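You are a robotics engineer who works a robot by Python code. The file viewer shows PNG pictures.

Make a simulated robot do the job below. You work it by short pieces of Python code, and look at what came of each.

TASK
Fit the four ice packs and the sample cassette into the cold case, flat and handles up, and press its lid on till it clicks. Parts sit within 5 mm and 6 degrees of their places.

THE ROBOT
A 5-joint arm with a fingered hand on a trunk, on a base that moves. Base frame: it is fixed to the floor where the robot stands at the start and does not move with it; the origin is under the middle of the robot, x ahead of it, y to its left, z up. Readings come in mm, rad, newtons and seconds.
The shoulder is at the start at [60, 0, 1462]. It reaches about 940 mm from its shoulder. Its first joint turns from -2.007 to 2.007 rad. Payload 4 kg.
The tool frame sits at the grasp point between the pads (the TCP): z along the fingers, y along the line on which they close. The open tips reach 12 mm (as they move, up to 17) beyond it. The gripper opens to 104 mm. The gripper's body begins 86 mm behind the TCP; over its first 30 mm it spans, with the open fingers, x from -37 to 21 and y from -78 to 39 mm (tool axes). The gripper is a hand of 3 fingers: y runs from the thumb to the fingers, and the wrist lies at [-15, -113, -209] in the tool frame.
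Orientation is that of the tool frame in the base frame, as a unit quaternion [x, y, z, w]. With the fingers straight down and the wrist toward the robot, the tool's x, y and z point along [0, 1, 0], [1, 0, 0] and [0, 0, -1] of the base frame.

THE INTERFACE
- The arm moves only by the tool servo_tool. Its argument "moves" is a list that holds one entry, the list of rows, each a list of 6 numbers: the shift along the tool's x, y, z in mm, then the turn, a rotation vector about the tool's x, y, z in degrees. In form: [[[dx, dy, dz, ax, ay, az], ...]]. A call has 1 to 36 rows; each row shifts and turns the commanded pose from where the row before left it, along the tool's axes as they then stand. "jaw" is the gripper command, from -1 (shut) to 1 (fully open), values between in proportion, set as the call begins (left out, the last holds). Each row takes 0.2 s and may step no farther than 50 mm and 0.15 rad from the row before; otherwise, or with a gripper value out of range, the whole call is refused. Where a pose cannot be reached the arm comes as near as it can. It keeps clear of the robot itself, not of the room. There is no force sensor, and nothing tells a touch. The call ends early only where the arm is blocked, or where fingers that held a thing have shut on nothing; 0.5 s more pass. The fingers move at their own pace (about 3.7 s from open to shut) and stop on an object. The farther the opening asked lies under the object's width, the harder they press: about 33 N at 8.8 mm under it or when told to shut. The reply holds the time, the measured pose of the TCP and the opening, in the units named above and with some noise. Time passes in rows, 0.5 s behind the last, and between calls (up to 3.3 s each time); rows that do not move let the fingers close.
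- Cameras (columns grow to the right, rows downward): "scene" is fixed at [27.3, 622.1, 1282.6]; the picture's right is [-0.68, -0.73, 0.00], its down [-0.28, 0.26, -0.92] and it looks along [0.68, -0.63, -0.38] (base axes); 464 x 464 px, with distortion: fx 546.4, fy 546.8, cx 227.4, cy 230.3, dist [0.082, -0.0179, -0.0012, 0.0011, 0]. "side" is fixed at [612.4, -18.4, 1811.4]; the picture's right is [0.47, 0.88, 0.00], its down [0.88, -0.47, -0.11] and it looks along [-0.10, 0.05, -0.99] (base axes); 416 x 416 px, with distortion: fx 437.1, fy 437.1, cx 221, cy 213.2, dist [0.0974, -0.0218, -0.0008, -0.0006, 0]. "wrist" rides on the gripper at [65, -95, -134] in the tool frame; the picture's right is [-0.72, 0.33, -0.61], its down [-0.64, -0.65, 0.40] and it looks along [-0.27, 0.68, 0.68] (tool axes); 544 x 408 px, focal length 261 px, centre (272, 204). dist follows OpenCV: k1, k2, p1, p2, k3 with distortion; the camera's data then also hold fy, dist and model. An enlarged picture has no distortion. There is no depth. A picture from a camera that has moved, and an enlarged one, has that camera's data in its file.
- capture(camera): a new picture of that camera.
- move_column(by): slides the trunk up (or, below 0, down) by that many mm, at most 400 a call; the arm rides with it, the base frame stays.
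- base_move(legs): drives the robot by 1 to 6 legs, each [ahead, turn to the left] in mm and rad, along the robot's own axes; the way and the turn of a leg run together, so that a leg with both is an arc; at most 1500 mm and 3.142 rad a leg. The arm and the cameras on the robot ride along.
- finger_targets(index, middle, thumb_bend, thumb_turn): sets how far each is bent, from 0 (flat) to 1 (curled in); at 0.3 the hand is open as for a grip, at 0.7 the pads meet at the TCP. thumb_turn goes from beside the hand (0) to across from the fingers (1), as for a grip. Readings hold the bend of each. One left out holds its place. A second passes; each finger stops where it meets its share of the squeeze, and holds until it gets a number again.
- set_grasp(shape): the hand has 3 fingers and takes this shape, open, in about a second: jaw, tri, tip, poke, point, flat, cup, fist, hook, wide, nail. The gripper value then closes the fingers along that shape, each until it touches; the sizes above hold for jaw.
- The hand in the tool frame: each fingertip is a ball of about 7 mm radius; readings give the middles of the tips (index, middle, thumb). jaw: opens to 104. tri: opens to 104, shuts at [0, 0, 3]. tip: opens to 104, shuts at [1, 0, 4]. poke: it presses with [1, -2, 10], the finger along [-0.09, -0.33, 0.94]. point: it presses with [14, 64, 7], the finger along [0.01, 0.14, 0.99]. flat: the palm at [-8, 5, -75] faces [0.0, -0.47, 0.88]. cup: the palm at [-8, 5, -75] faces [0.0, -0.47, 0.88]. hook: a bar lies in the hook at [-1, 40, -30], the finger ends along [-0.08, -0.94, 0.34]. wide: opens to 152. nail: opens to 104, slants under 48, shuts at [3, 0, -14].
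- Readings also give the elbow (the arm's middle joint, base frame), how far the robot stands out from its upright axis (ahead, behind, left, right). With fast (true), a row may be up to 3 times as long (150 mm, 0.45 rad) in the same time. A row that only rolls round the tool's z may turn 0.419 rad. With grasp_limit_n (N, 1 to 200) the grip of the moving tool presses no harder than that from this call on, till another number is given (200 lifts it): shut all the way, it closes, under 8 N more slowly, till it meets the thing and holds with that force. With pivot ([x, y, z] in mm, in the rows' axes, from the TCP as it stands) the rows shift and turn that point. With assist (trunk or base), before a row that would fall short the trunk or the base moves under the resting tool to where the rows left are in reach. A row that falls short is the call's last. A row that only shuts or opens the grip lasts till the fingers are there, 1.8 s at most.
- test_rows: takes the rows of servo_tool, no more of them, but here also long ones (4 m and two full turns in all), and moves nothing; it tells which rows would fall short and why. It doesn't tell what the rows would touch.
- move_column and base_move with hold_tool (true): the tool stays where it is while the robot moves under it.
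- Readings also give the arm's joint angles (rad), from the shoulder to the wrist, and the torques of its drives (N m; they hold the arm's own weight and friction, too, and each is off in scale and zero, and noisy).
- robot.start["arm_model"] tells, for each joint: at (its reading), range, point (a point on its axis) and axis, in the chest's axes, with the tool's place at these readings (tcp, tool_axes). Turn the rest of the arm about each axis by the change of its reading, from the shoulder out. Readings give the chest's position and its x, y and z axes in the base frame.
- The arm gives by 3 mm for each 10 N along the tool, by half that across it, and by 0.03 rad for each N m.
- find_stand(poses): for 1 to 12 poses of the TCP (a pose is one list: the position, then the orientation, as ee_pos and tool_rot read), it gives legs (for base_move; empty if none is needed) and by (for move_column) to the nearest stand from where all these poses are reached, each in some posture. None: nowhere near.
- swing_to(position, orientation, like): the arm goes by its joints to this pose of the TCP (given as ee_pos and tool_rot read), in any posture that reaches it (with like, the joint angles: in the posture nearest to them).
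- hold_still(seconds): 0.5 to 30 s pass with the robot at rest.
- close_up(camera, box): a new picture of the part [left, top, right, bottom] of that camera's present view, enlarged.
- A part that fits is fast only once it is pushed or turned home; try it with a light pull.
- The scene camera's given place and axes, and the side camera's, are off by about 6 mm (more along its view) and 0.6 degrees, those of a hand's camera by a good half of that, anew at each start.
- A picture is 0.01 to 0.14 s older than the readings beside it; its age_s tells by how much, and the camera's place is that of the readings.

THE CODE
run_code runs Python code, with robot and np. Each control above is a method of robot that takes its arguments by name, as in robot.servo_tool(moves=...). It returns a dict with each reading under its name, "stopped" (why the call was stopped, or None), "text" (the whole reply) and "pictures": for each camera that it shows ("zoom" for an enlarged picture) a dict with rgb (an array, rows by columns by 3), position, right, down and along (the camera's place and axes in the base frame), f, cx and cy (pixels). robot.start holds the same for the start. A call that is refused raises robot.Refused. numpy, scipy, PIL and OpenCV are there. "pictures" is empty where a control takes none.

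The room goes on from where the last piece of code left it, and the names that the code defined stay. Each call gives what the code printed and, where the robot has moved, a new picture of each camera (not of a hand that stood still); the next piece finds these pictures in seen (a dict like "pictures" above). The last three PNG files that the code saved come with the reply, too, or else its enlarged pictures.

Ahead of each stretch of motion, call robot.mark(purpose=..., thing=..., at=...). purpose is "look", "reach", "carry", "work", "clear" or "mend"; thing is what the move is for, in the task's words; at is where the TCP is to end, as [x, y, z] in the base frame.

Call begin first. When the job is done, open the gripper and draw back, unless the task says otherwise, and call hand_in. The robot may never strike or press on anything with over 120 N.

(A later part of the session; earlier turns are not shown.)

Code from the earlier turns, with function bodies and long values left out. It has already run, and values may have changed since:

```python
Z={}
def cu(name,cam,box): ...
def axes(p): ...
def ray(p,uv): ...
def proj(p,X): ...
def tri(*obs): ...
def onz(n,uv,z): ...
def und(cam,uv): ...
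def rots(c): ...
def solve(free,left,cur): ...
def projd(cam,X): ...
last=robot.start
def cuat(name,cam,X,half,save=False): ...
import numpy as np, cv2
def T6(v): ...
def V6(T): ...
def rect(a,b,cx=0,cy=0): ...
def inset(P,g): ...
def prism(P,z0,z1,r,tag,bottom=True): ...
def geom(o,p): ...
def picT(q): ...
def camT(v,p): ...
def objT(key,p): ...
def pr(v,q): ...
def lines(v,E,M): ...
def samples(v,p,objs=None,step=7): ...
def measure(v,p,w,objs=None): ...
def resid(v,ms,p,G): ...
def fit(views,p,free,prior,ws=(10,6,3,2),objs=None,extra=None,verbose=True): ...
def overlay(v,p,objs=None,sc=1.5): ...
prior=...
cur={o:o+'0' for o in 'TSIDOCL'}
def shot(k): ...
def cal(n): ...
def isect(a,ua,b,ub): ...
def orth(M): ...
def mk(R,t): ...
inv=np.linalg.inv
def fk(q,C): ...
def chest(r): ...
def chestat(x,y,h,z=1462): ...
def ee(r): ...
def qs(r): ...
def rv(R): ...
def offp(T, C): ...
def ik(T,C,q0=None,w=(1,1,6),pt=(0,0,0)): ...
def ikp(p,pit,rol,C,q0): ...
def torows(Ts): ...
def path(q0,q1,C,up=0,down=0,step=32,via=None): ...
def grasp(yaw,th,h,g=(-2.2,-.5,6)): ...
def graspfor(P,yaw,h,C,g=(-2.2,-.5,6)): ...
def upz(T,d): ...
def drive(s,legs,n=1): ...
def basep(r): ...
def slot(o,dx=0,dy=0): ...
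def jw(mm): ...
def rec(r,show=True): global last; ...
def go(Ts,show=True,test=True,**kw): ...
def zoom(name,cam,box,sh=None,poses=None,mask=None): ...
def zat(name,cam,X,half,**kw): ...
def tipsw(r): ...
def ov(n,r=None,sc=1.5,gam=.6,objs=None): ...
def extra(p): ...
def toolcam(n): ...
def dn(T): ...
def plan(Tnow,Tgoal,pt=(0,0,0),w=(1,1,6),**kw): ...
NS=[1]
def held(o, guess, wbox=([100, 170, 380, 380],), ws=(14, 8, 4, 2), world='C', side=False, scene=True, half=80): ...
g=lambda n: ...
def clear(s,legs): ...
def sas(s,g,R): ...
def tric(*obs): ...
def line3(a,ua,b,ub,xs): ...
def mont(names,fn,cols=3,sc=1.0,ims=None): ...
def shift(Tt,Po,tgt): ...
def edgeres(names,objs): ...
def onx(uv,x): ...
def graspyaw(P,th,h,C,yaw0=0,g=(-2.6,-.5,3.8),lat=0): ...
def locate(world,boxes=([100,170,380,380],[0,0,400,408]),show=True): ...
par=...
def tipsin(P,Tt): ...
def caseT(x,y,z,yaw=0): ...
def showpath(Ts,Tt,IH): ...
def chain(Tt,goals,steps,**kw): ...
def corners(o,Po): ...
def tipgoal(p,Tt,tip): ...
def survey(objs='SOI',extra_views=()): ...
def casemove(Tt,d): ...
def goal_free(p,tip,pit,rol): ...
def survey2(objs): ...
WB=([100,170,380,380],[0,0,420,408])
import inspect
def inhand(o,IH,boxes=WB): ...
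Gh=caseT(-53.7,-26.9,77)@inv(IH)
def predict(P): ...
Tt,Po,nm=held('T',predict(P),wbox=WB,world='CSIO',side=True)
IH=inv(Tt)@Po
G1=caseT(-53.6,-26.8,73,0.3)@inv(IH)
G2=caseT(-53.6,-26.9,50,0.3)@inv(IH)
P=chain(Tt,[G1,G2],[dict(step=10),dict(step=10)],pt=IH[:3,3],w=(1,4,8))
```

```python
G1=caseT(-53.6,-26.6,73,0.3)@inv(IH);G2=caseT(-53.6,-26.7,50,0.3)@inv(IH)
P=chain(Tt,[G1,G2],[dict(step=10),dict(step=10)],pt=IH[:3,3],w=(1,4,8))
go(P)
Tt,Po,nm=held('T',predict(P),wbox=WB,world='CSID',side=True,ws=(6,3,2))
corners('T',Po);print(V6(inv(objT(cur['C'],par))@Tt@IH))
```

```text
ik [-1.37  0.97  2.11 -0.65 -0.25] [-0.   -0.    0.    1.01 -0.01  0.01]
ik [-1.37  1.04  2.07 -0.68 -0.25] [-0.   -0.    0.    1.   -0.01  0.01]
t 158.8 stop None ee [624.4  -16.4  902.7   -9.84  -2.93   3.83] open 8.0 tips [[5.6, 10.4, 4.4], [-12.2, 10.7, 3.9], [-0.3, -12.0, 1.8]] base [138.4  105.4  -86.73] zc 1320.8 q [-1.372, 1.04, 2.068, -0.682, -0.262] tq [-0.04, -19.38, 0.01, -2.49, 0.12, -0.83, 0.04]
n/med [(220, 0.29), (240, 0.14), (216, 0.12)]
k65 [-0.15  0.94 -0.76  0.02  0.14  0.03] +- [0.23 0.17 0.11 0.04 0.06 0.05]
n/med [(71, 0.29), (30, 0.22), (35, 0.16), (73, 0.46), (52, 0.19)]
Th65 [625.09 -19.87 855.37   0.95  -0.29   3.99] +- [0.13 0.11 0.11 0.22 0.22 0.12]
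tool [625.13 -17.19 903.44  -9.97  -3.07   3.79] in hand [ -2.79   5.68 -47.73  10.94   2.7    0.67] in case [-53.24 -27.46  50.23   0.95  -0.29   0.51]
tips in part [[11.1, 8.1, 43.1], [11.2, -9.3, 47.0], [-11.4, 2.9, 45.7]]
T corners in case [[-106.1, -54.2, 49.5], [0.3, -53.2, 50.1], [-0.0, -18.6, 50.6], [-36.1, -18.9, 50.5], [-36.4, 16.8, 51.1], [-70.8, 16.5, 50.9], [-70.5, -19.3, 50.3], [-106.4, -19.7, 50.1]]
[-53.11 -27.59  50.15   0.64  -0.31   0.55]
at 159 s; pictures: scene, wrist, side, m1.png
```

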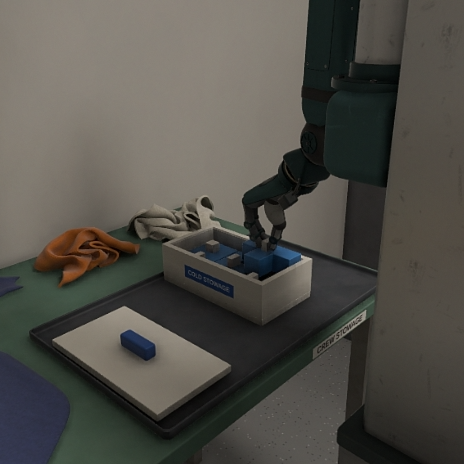

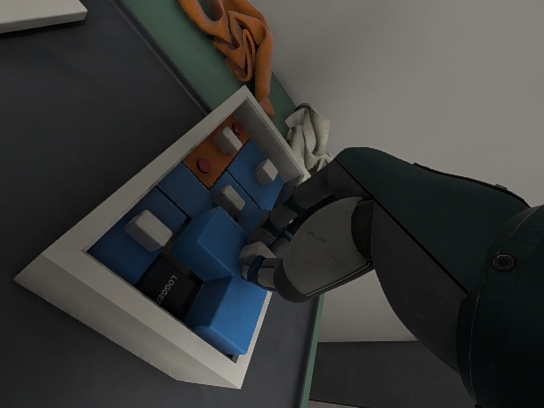

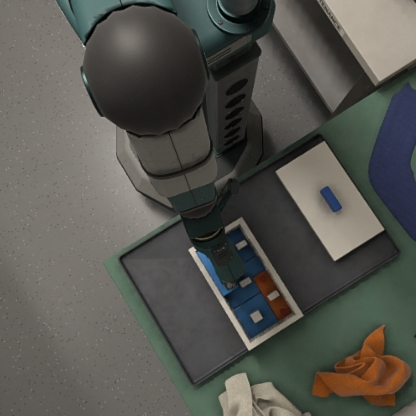

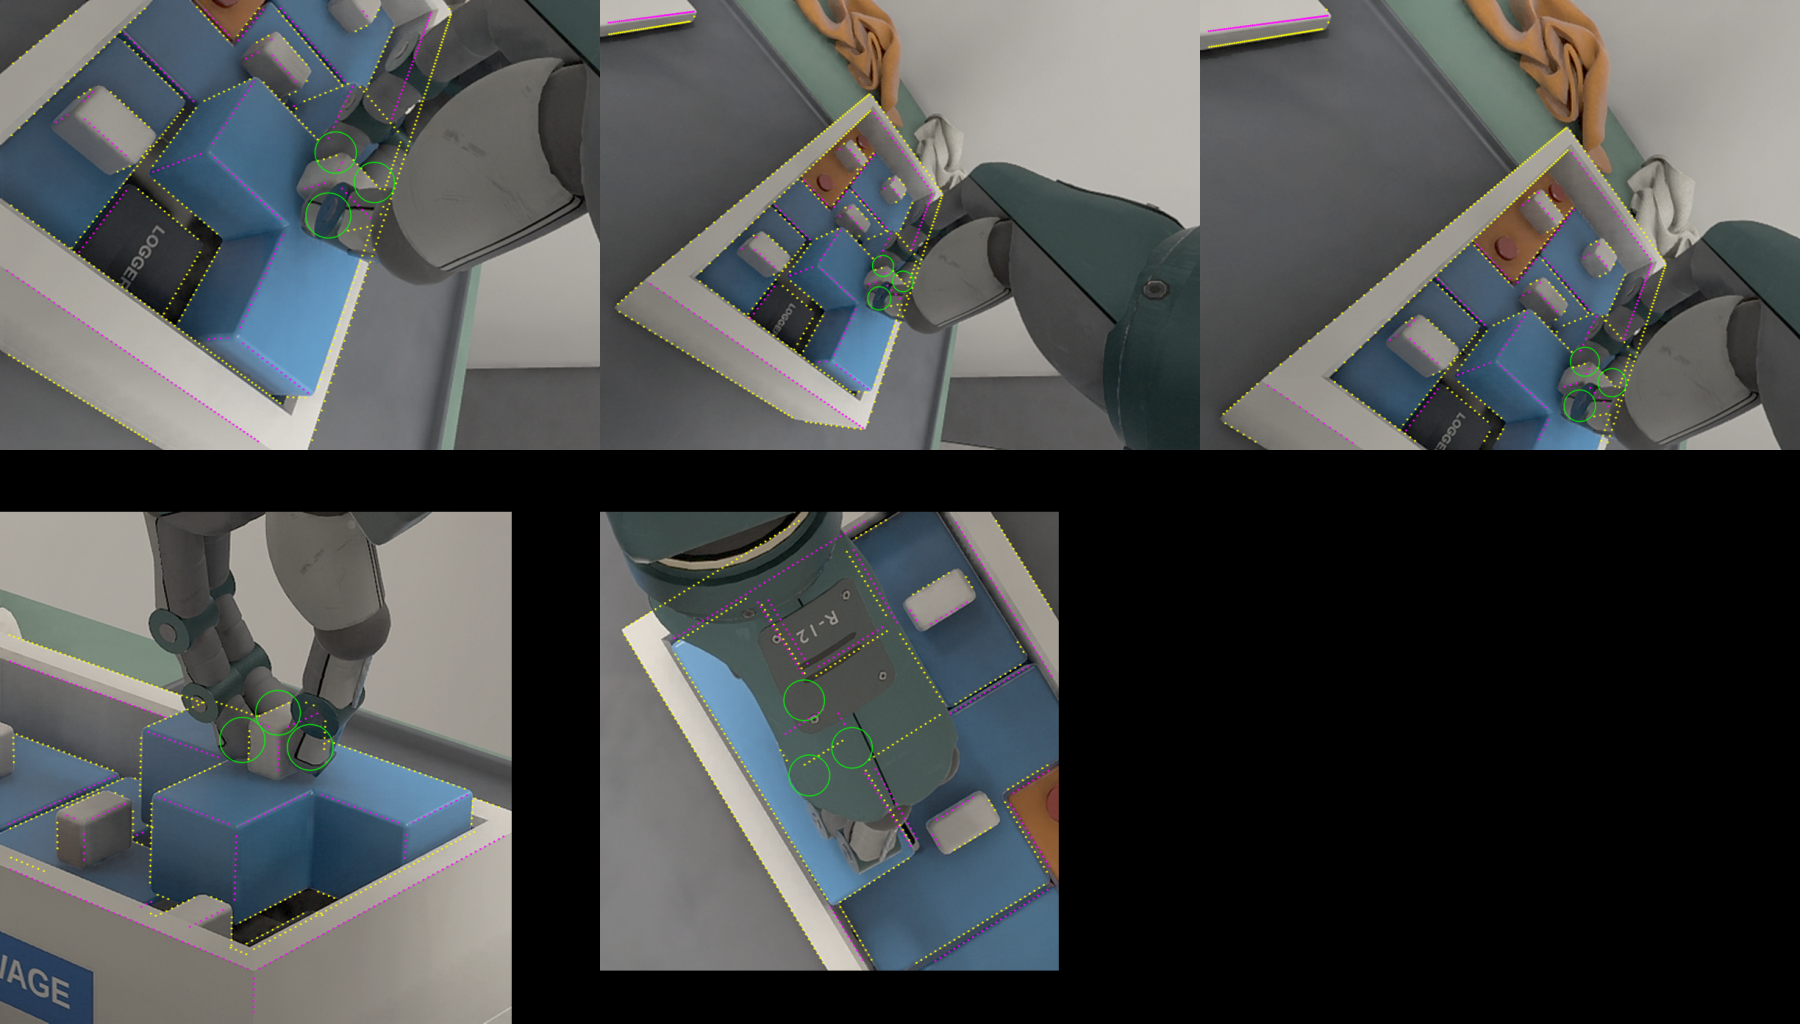

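```python
IH=inv(Tt)@Po
G1=caseT(-53.8,-26.9,47,0.15)@inv(IH);G2=caseT(-53.8,-26.9,28,0.15)@inv(IH)
P=chain(Tt,[G1,G2],[dict(step=10),dict(step=7)],pt=IH[:3,3],w=(1,4,8))
showpath(P,Tt,IH)
go(P)
Tt,Po,nm=held('T',predict(P),wbox=WB,world='CSID',side=True,ws=(6,3,2))
corners('T',Po);print(V6(inv(objT(cur['C'],par))@Tt@IH))
```

```text
ik [-1.37  1.05  2.06 -0.68 -0.25] [-0.   -0.    0.    1.29 -0.01  0.01]
ik [-1.37  1.11  2.03 -0.7  -0.25] [-0.   -0.    0.    1.29 -0.01  0.01]
[[-53.3, -27.3, 50.2], [-53.9, -26.8, 47.0], [-53.9, -26.8, 43.4], [-53.9, -26.8, 37.5], [-53.9, -26.8, 31.5], [-53.9, -26.8, 28.0]]
t 160.3 stop None ee [625.   -17.1  882.5   -9.25  -2.73   3.39] open 7.7 tips [[5.6, 10.4, 4.4], [-12.2, 10.7, 3.9], [-0.3, -12.0, 1.8]] base [138.3  105.4  -86.73] zc 1320.8 q [-1.374, 1.105, 2.023, -0.695, -0.25] tq [0.44, -18.6, -0.01, -2.51, 0.07, -0.91, 0.0]
n/med [(241, 0.32), (256, 0.14), (230, 0.14)]
k66 [-0.95  0.92 -0.74  0.01  0.1   0.  ] +- [0.21 0.14 0.1  0.04 0.06 0.05]
n/med [(27, 0.18), (13, 0.17), (15, 0.11), (42, 0.09), (24, 0.05)]
Th66 [625.17 -18.97 833.67   0.38  -0.06   2.71] +- [0.16 0.2  0.12 0.25 0.21 0.2 ]
tool [625.47 -16.12 882.08  -9.41  -2.72   3.37] in hand [ -2.77   5.11 -48.14   9.77   2.74  -0.22] in case [-53.11 -26.57  28.54   0.38  -0.06  -0.77]
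tips in part [[11.1, 8.1, 43.6], [11.4, -9.4, 47.1], [-11.4, 2.4, 46.1]]
T corners in case [[-106.6, -52.1, 28.3], [-0.2, -53.5, 28.4], [0.3, -18.9, 28.6], [-35.7, -18.4, 28.6], [-35.3, 17.3, 28.8], [-69.7, 17.8, 28.8], [-70.1, -18.1, 28.6], [-106.1, -17.6, 28.5]]
[-53.14 -25.93  28.85   1.52   0.05   0.12]
at 160 s; pictures: scene, wrist, side, m1.png
```

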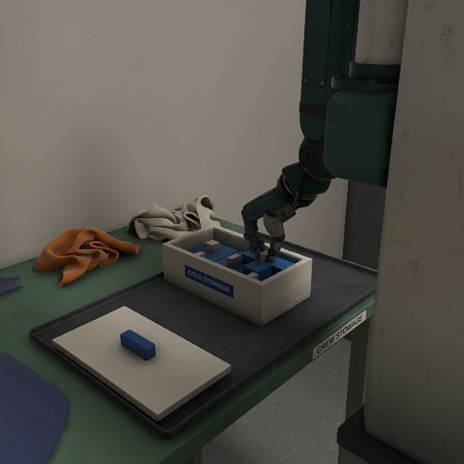

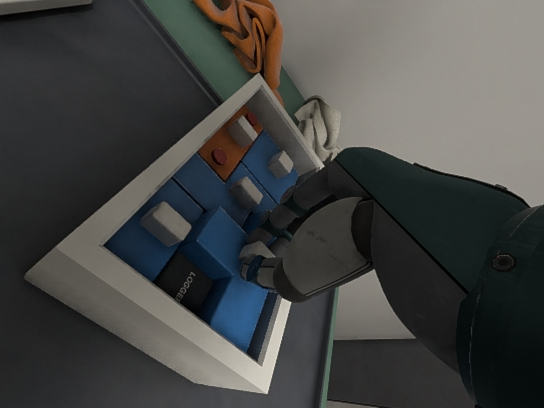

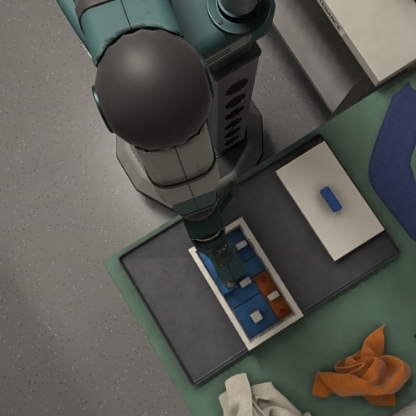

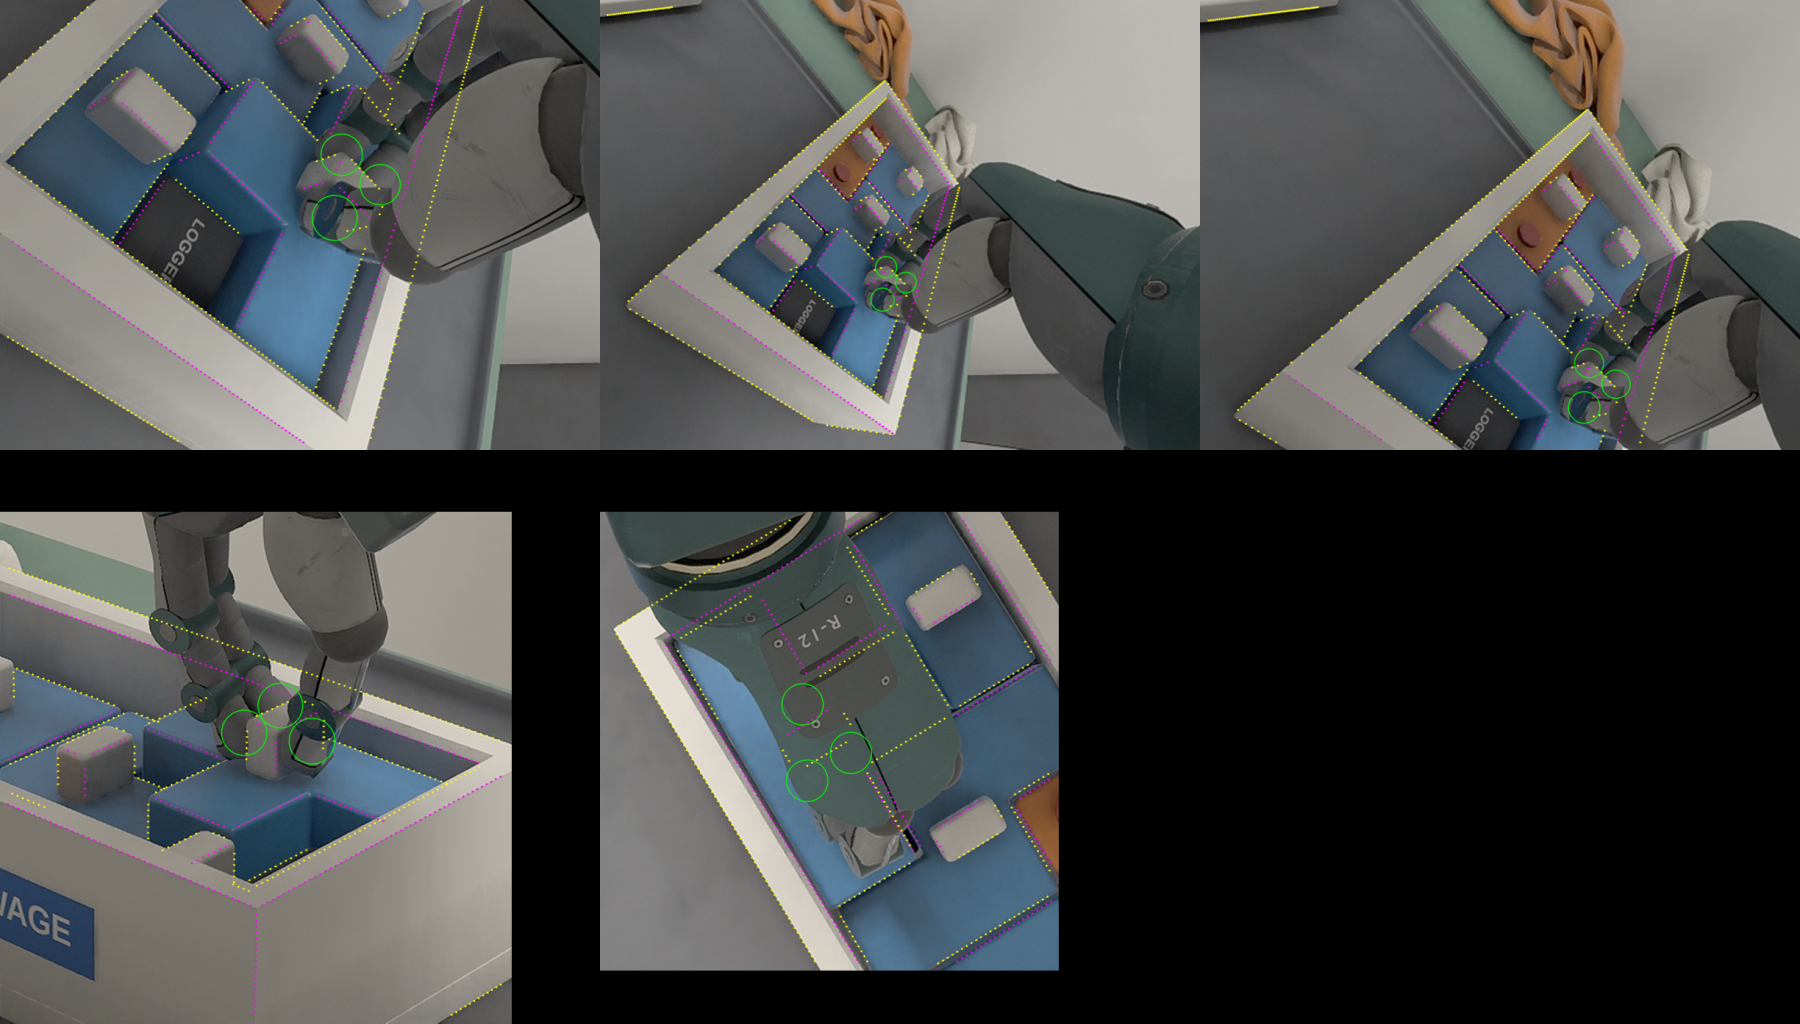

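```python
IH=inv(Tt)@Po
P=plan(Tt,casemove(Tt,[-0.5,-0.6,11.2-28.6]),pt=IH[:3,3],w=(1,4,8),step=7)
showpath(P,Tt,IH)
go(P)
g=predict(P);g[2,3]+=1
Tt,Po,nm=held('T',g,wbox=WB,world='CSID',side=True,ws=(6,3,2))
corners('T',Po);print(V6(inv(objT(cur['C'],par))@Tt@IH))
```

```text
ik [-1.37  1.16  1.99 -0.71 -0.25] [ 0.    0.   -0.   -0.06  0.   -0.  ]
[[-53.1, -26.5, 28.5], [-53.2, -26.6, 25.3], [-53.4, -26.8, 19.8], [-53.6, -26.9, 14.4], [-53.6, -27.1, 11.1]]
t 161.4 stop None ee [624.1  -16.2  865.7   -9.33  -2.81   3.4 ] open 7.7 tips [[5.6, 10.4, 4.4], [-12.2, 10.7, 3.9], [-0.3, -12.0, 1.8]] base [138.3  105.5  -86.73] zc 1320.9 q [-1.372, 1.154, 1.991, -0.712, -0.253] tq [-0.46, -18.07, 0.28, -2.59, 0.14, -0.65, -0.01]
n/med [(230, 0.34), (261, 0.16), (239, 0.13)]
k67 [-1.27  0.2  -0.66  0.07  0.08 -0.04] +- [0.18 0.12 0.09 0.04 0.05 0.05]
n/med [(16, 0.1), (8, 0.18), (12, 0.12), (18, 0.07), (14, 0.16)]
Th67 [624.45 -20.22 816.8    0.21  -0.09   2.99] +- [0.23 0.33 0.2  0.54 0.26 0.46]
tool [624.4  -17.1  865.38  -9.46  -2.71   3.34] in hand [ -2.43   4.89 -48.37   9.66   2.64   0.09] in case [-53.91 -27.77  11.67   0.21  -0.09  -0.48]
tips in part [[10.8, 8.2, 43.8], [11.0, -9.3, 47.3], [-11.7, 2.6, 46.3]]
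T corners in case [[-107.2, -53.6, 11.5], [-0.9, -54.5, 11.7], [-0.6, -19.8, 11.8], [-36.6, -19.5, 11.7], [-36.3, 16.2, 11.9], [-70.7, 16.5, 11.8], [-71.0, -19.4, 11.7], [-107.0, -19.1, 11.6]]
[-54.25 -27.52  11.84   0.33  -0.05  -0.81]
at 161 s; pictures: scene, wrist, side, m1.png
```

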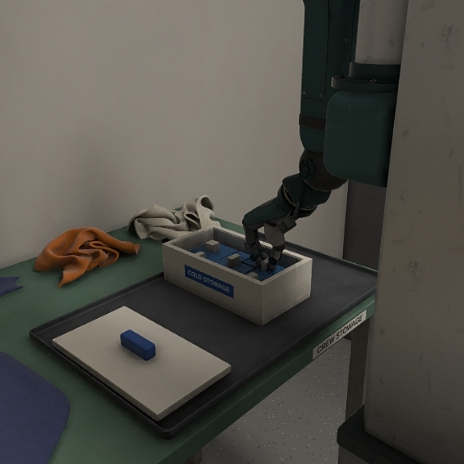

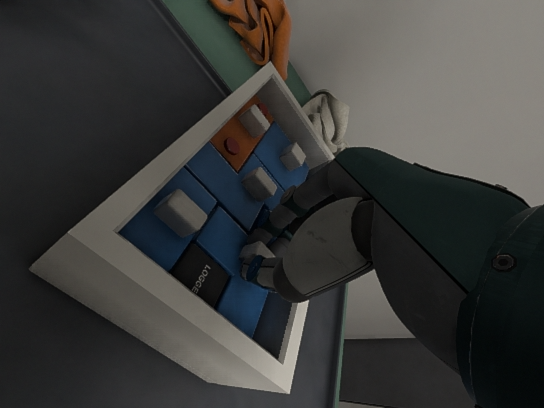

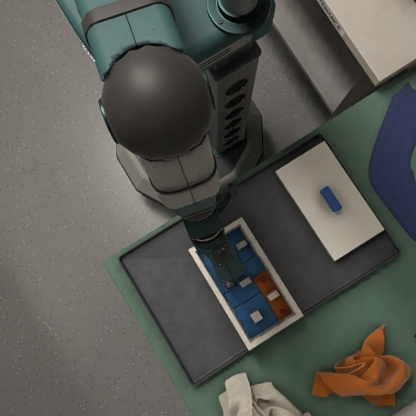

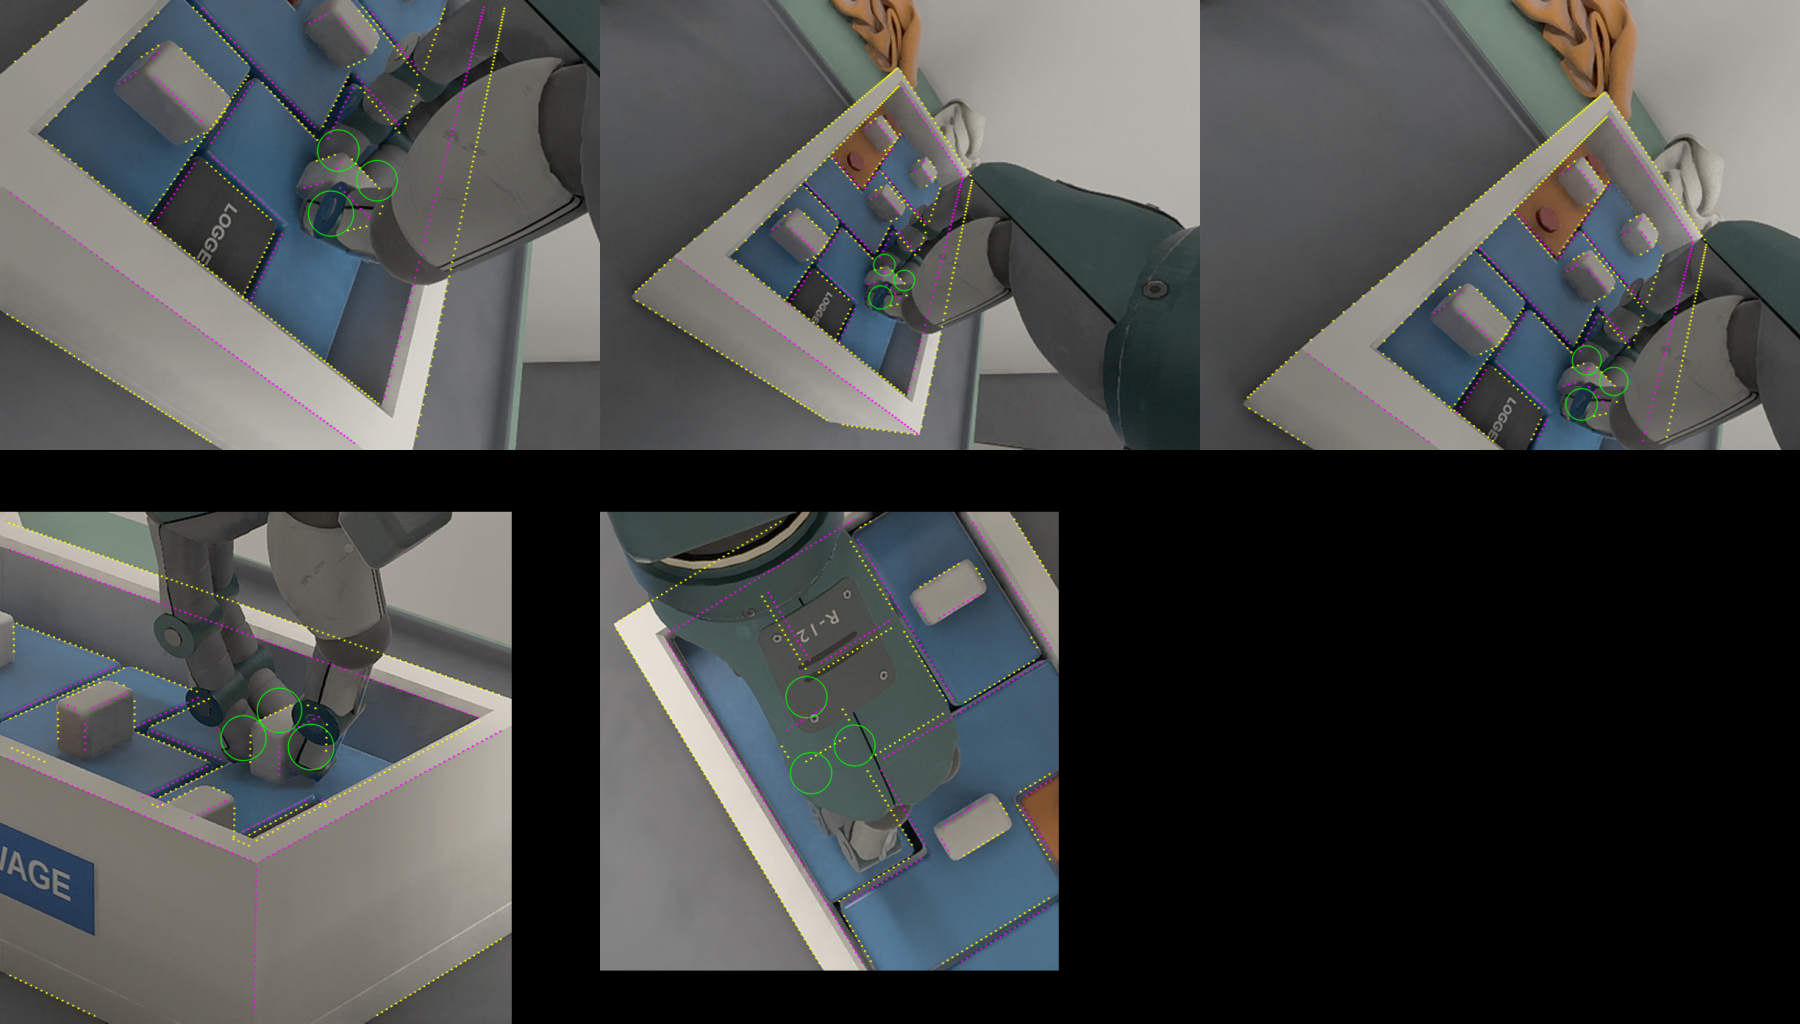

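```python
par['Tin']=np.array(V6(Po))[[0,1,5]] if len(par['Sin'])==3 else V6(Po)
print(par['Sin'],par['Tin'],prior.get('Sin'),prior.get('Din'))
print({k:np.round(v,2) for k,v in par.items() if not (k[0]=='k' or k[1:2]=='h' and k[2:].isdigit())})
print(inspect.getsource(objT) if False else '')
th,GL=graspfor(objT('L0',par),0,31.5,chest(last),(-2.6,-.5,3.5));print(th,dn(GL),ik(GL,chest(last),qs(last)))
```

```text
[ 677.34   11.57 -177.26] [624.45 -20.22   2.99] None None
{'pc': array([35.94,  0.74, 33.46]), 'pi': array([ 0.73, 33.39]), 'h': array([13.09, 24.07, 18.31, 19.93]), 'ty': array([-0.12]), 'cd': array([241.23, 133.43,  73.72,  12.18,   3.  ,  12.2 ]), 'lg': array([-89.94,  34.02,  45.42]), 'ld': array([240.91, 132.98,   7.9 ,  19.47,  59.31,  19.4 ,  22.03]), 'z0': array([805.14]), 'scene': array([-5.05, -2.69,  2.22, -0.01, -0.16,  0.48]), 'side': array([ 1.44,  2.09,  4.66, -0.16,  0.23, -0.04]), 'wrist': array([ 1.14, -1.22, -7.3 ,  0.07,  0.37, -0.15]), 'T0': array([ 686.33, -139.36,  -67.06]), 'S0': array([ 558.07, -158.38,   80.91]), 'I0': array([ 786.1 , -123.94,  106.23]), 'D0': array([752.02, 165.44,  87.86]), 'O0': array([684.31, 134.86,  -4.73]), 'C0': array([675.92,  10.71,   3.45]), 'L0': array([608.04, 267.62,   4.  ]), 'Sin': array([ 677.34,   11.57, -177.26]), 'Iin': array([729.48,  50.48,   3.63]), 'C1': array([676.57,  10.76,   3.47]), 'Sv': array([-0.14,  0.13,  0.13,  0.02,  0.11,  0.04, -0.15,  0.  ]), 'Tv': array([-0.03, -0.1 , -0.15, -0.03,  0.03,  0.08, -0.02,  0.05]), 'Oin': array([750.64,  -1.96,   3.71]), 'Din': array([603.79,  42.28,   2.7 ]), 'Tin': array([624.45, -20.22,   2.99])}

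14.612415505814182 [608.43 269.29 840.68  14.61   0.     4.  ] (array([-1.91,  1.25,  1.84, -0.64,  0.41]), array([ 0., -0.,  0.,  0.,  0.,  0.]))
at 161 s; pictures: none, as the robot has not moved
```

```python
cur['T']='Tin'
robot.mark(purpose='clear',thing='T-shaped ice pack',at=upz(Tt,45)[:3,3].round().tolist())
r=rec(robot.servo_tool(moves=[[[0]*6]],jaw=jw(22)))
P=plan(Tt,upz(Tt,45),w=(1,4,8),step=18)
go(P)
Tt,nm=locate('CSID')
```

```text
t 162.6 stop None ee [624.3  -16.2  865.5   -9.25  -2.73   3.39] open 22.7 tips [[6.5, 17.8, 3.6], [-11.3, 17.9, 4.8], [0.5, -19.2, 2.9]] base [138.3  105.4  -86.73] zc 1320.8 q [-1.372, 1.154, 1.991, -0.712, -0.251] tq [0.25, -18.0, 0.35, -1.9, 0.08, -0.7, 0.01]
ik [-1.37  1.02  2.08 -0.66 -0.25] [ 0.  0. -0. -0.  0. -0.]
t 163.9 stop None ee [623.8  -16.1  908.8   -9.25  -2.73   3.39] open 22.1 tips [[6.5, 17.8, 3.6], [-11.3, 17.9, 4.8], [0.2, -18.9, 3.0]] base [138.3  105.4  -86.73] zc 1320.8 q [-1.372, 1.021, 2.079, -0.668, -0.251] tq [0.31, -18.09, -0.15, -2.69, 0.06, -0.55, 0.01]
n/med [(242, 0.28), (250, 0.14)]
k68 [-0.21  0.13 -0.32  0.09  0.11 -0.14] +- [0.27 0.19 0.13 0.05 0.06 0.06]
tool [623.96 -16.77 909.47  -9.49  -2.79   3.32]
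at 164 s; pictures: scene, wrist, side, m1.png
```

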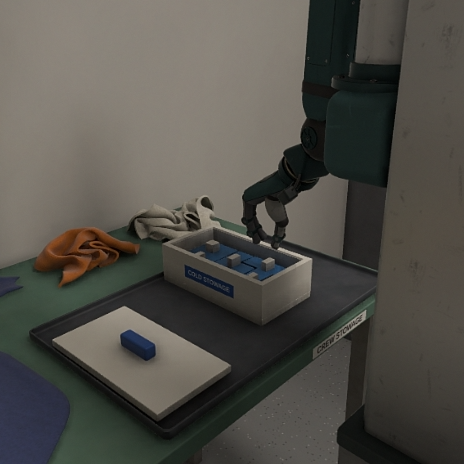

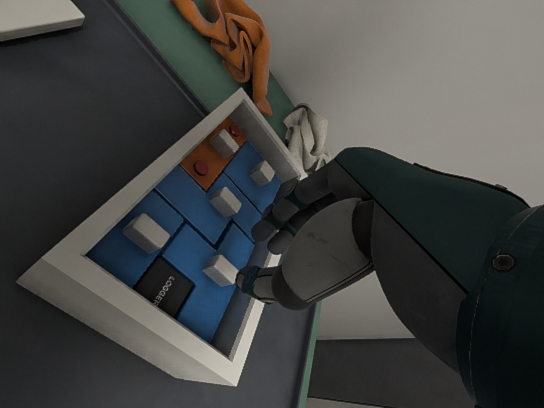

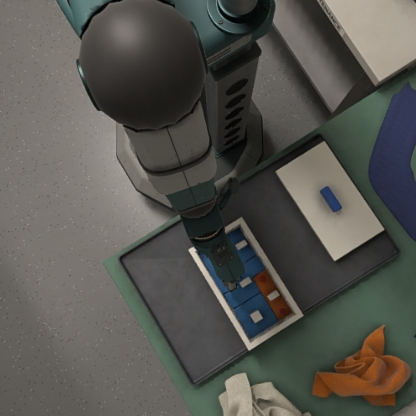

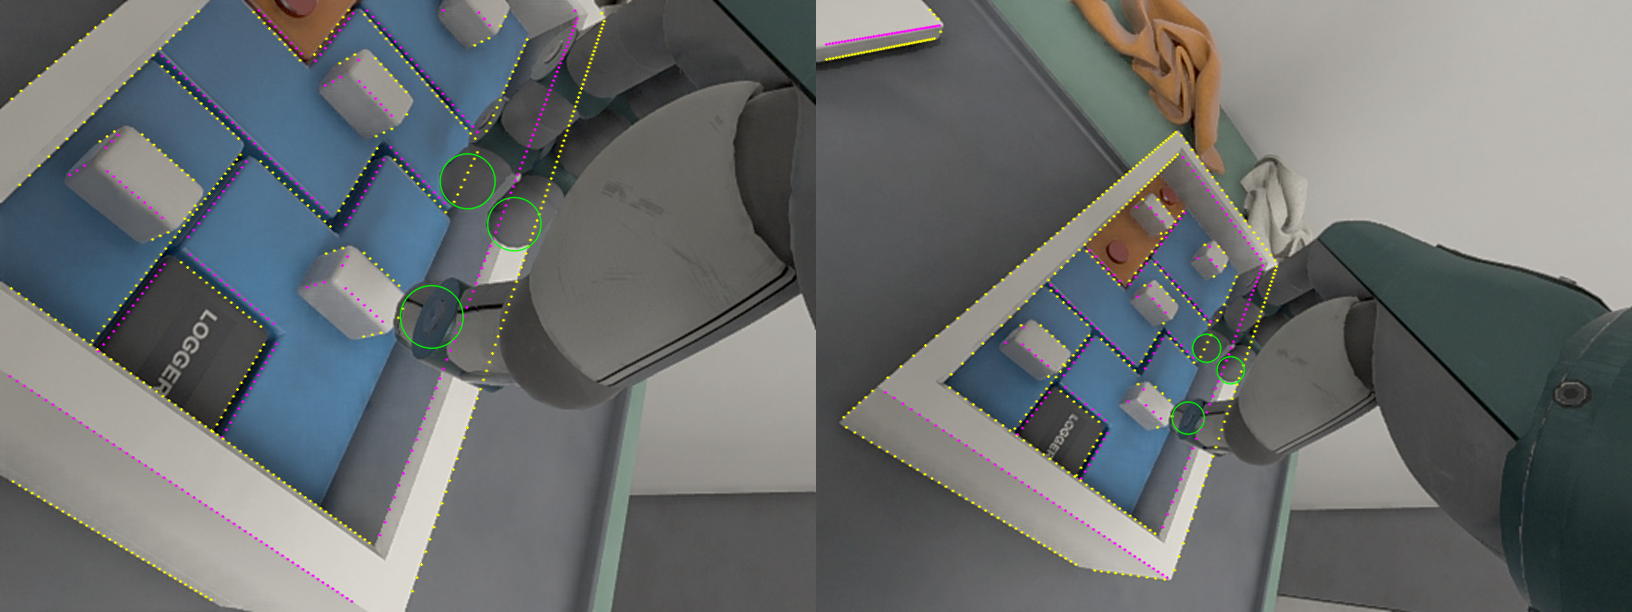

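```python
zat('cA','scene',(700,10,870),80);zat('cB','scene',(610,10,850),100);zat('sB','side',(720,15,870),95)
vs=[Z[n] for n in ['cA','cB','sB']+nm]
par.update(fit(vs,par,[o+'in' for o in 'SOIDT']+['k%d'%NS[0]],prior,ws=(5,3,2),objs='SOIDTC'))
for o in 'SOIDT':print(o,V6(inv(slot(o))@objT(o+'in',par))[[0,1,5]])
zat('sL','side',(608,267,830),135);zat('cL','scene',(608,267,830),150);zat('sLh','side',(608,267,840),40);zat('cLh','scene',(608,267,840),40)
p2=fit([Z[n] for n in ['sL','cL','sLh','cLh']],par,['L0'],prior,ws=(5,3,2),objs='L')
mont(None,'m2.png',2,ims=[ov(n) for n in ['sL','cL','sLh','cLh']])
```

```text
n/med [(306, 0.07), (327, 0.07), (335, 0.07), (271, 0.19), (265, 0.12)]
Sin [ 677.57   11.66 -177.31] +- [0.09 0.1  0.19]
Oin [750.81  -1.85   3.41] +- [0.2  0.09 0.31]
Iin [729.6   50.48   3.37] +- [0.19 0.22 0.49]
Din [603.78  42.17   3.56] +- [0.1  0.1  0.29]
Tin [623.77 -20.04   2.64] +- [0.11 0.26 0.28]
k68 [-0.12  0.18 -0.37  0.1   0.09 -0.14] +- [0.27 0.19 0.12 0.05 0.07 0.06]
S [  1.05   0.83 179.21]
O [ 1.34  0.91 -0.07]
I [ 1.34  0.43 -0.11]
D [ 1.25 -0.24  0.09]
T [-0.57 -0.55 -0.83]
n/med [(167, 0.07), (104, 0.03), (91, 0.12), (109, 0.05)]
L0 [608.16 267.62   4.  ] +- [0.06 0.03 0.04]
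at 164 s; pictures: m2.png
```

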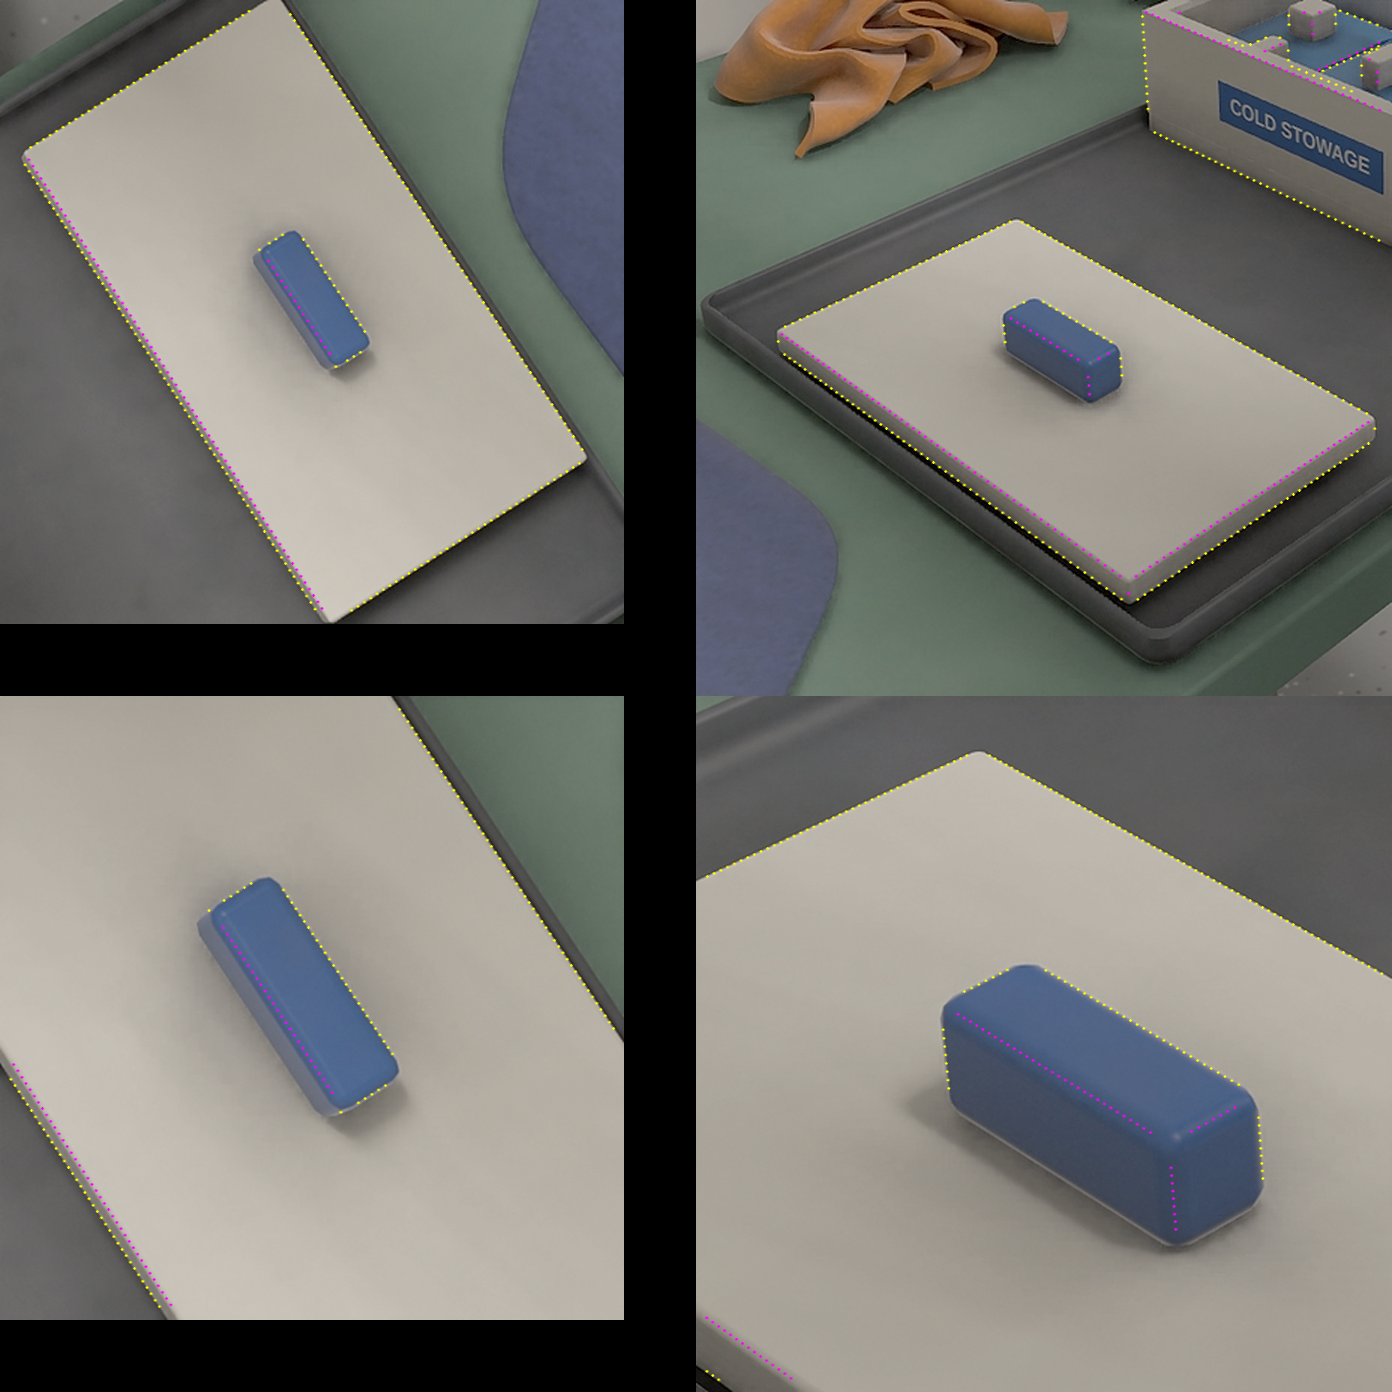

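```python
par.update(p2)
th,GL=graspfor(objT('L0',par),0,32,chest(last),(-2.6,-.5,3.5))
robot.mark(purpose='reach',thing='lid of the cold case',at=GL[:3,3].round().tolist())
P=plan(Tt,upz(GL,20),w=(1,4,8),up=12,down=35,step=30)
print(len(P),[t[:3,3].round().tolist() for t in P])
print(robot.test_rows(moves=[torows(P)])['text'])
```

```text
ik [-1.91  1.19  1.89 -0.63  0.41] [-0.    0.    0.   -0.22 -0.01 -0.  ]
15 [[623.0, -17.0, 910.0], [623.0, -12.0, 914.0], [622.0, 3.0, 915.0], [621.0, 24.0, 914.0], [619.0, 50.0, 913.0], [618.0, 77.0, 910.0], [617.0, 104.0, 908.0], [615.0, 131.0, 905.0], [614.0, 157.0, 901.0], [612.0, 184.0, 897.0], [611.0, 210.0, 892.0], [609.0, 237.0, 886.0], [608.0, 257.0, 879.0], [608.0, 267.0, 870.0], [608.0, 269.0, 862.0]]
would fall short: row 12, 13, 14 (row 12: the arm would meet the robot's body; short by 13.0 mm and 0.017 rad; no clear posture reaches the last pose from here; with assist the robot looks for a place from which the rows are in reach)
fingertips at the last pose, as now bent (base frame): [[626.0, 278.0, 859.0], [627.0, 261.0, 855.0], [590.0, 269.0, 859.0]]
at 164 s; pictures: scene, wrist, side
```

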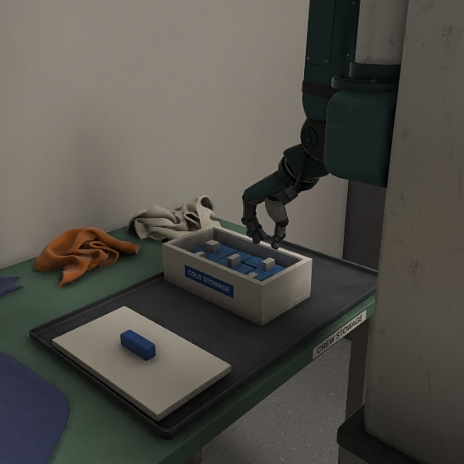

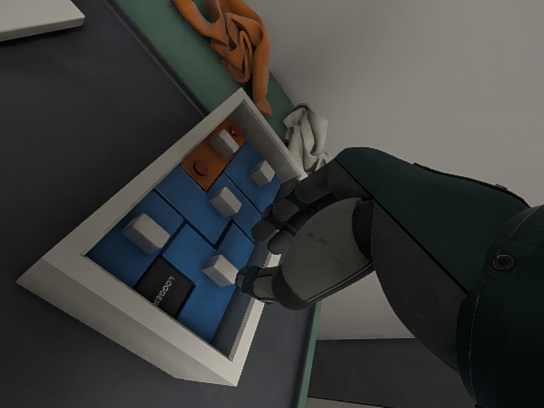

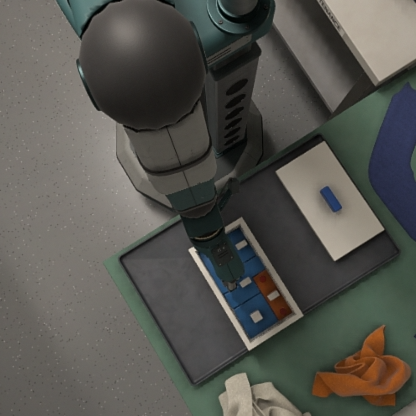

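```python
s=basep(last);C2=chestat(s[0],s[1],s[2]+np.degrees(.125),1321)
th,G2=graspfor(objT('L0',par),0,32,C2,(-2.6,-.5,3.5));print(th,ik(G2,C2,qs(last)))
E0=ee(last)
r=rec(robot.base_move(legs=[[0,0.125]]))
Tt,nm=locate('CSIDOTL',show=False)
th,GL=graspfor(objT('L0',par),0,32,chest(last),(-2.6,-.5,3.5));print(th)
P=plan(Tt,upz(GL,20),w=(1,4,8),down=35,step=30)
print(len(P),[t[:3,3].round().tolist() for t in P])
Pt=chain(Tt,[upz(GL,20),GL,upz(GL,100)],[dict(down=35,step=30),dict(step=20),dict(step=30)],w=(1,4,8))
print(robot.test_rows(moves=[torows(Pt)])['text'])
```

```text
14.805834139626418 (array([-1.79,  1.25,  1.87, -0.66,  0.41]), array([ 0., -0.,  0.,  0.,  0.,  0.]))
t 164.9 stop None ee [634.    43.8  910.6   -9.36  -2.57  10.47] open 22.1 tips [[6.5, 17.8, 3.6], [-11.3, 17.9, 4.8], [0.2, -18.9, 3.0]] base [138.3 105.  -79.6] zc 1320.8 q [-1.37, 1.023, 2.079, -0.668, -0.253] tq [-0.41, -17.17, 0.36, -1.96, 0.03, -0.67, 0.01]
n/med [(264, 0.14), (257, 0.17)]
k69 [-0.   -0.08  0.02  0.04  0.1  -0.  ] +- [0.21 0.2  0.11 0.05 0.05 0.04]
tool [635.52  43.19 909.22  -9.55  -2.69  10.47]
14.838768543906319
ik [-1.79  1.19  1.92 -0.65  0.41] [-0.    0.    0.   -0.22 -0.01 -0.  ]
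13 [[634.0, 42.0, 909.0], [633.0, 50.0, 909.0], [631.0, 65.0, 908.0], [628.0, 87.0, 906.0], [625.0, 112.0, 905.0], [622.0, 137.0, 903.0], [619.0, 162.0, 900.0], [616.0, 187.0, 898.0], [613.0, 212.0, 894.0], [610.0, 237.0, 889.0], [608.0, 258.0, 881.0], [607.0, 268.0, 870.0], [607.0, 269.0, 861.0]]
ik [-1.79  1.19  1.92 -0.65  0.41] [-0.    0.    0.   -0.22 -0.01 -0.  ]
ik [-1.79  1.25  1.87 -0.66  0.41] [-0.    0.    0.   -0.22 -0.01 -0.  ]
ik [-1.79  0.95  2.06 -0.56  0.41] [-0.    0.    0.   -0.22 -0.01 -0.  ]
every row is in reach
fingertips at the last pose, as now bent (base frame): [[625.0, 278.0, 938.0], [626.0, 262.0, 934.0], [588.0, 270.0, 938.0]]
at 165 s; pictures: scene, wrist, side, 494_zoom.png, 495_zoom.png
```

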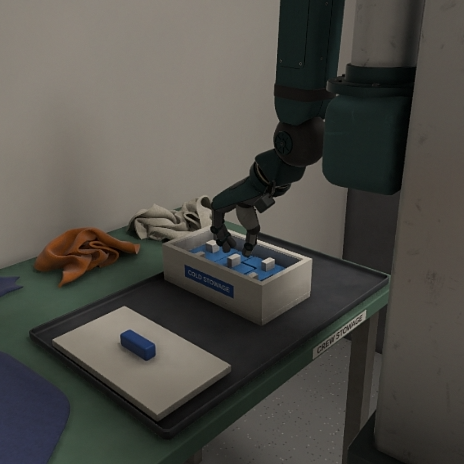

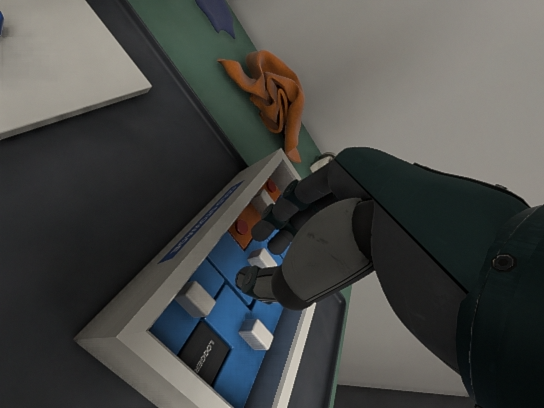

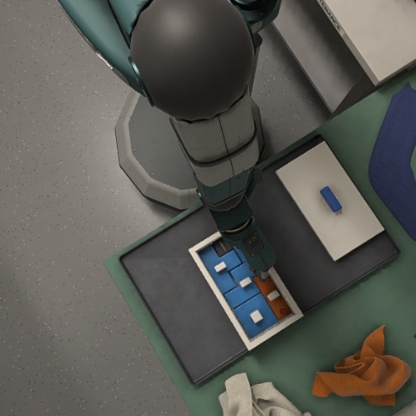

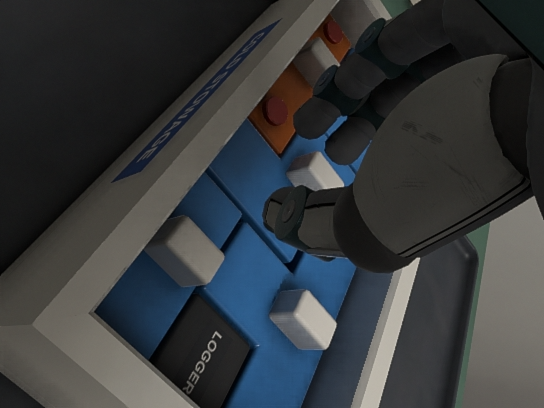

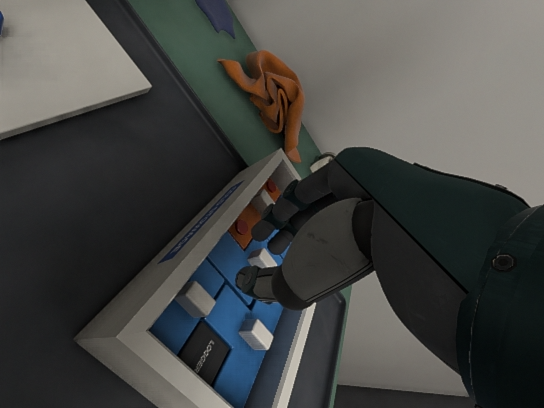

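```python
go(P,jaw=jw(72))
Tt,nm=locate('LC')
PL=objT('L0',par)
print(tipsin(PL,Tt).round(1),V6(inv(GL)@Tt))
zat('cLh','scene',(608,267,855),60);mont(None,'m2.png',1,ims=[ov('cLh',last)])
```

```text
t 167.7 stop None ee [606.1  268.3  859.7   14.72   0.2    4.11] open 71.6 tips [[5.6, 42.2, 3.8], [-10.7, 42.9, 4.0], [-0.2, -44.7, 2.9]] base [138.3  105.4  -79.66] zc 1320.8 q [-1.787, 1.189, 1.916, -0.646, 0.412] tq [0.38, -18.58, 0.19, -1.86, 0.07, -0.72, -0.1]
n/med [(89, 0.09), (71, 0.09)]
k70 [ 1.39  0.44  0.17  0.02  0.26 -0.13] +- [0.35 0.35 0.31 0.07 0.08 0.08]
tool [608.11 268.25 859.83  14.34   0.06   3.97]
[[ 42.2   7.   52.4]
 [ 42.9  -8.8  48.1]
 [-44.7   1.2  51.9]] [  3.82  -0.5  -18.27   0.05  -0.49   0.04]
at 168 s; pictures: scene, wrist, side, m1.png, m2.png
```

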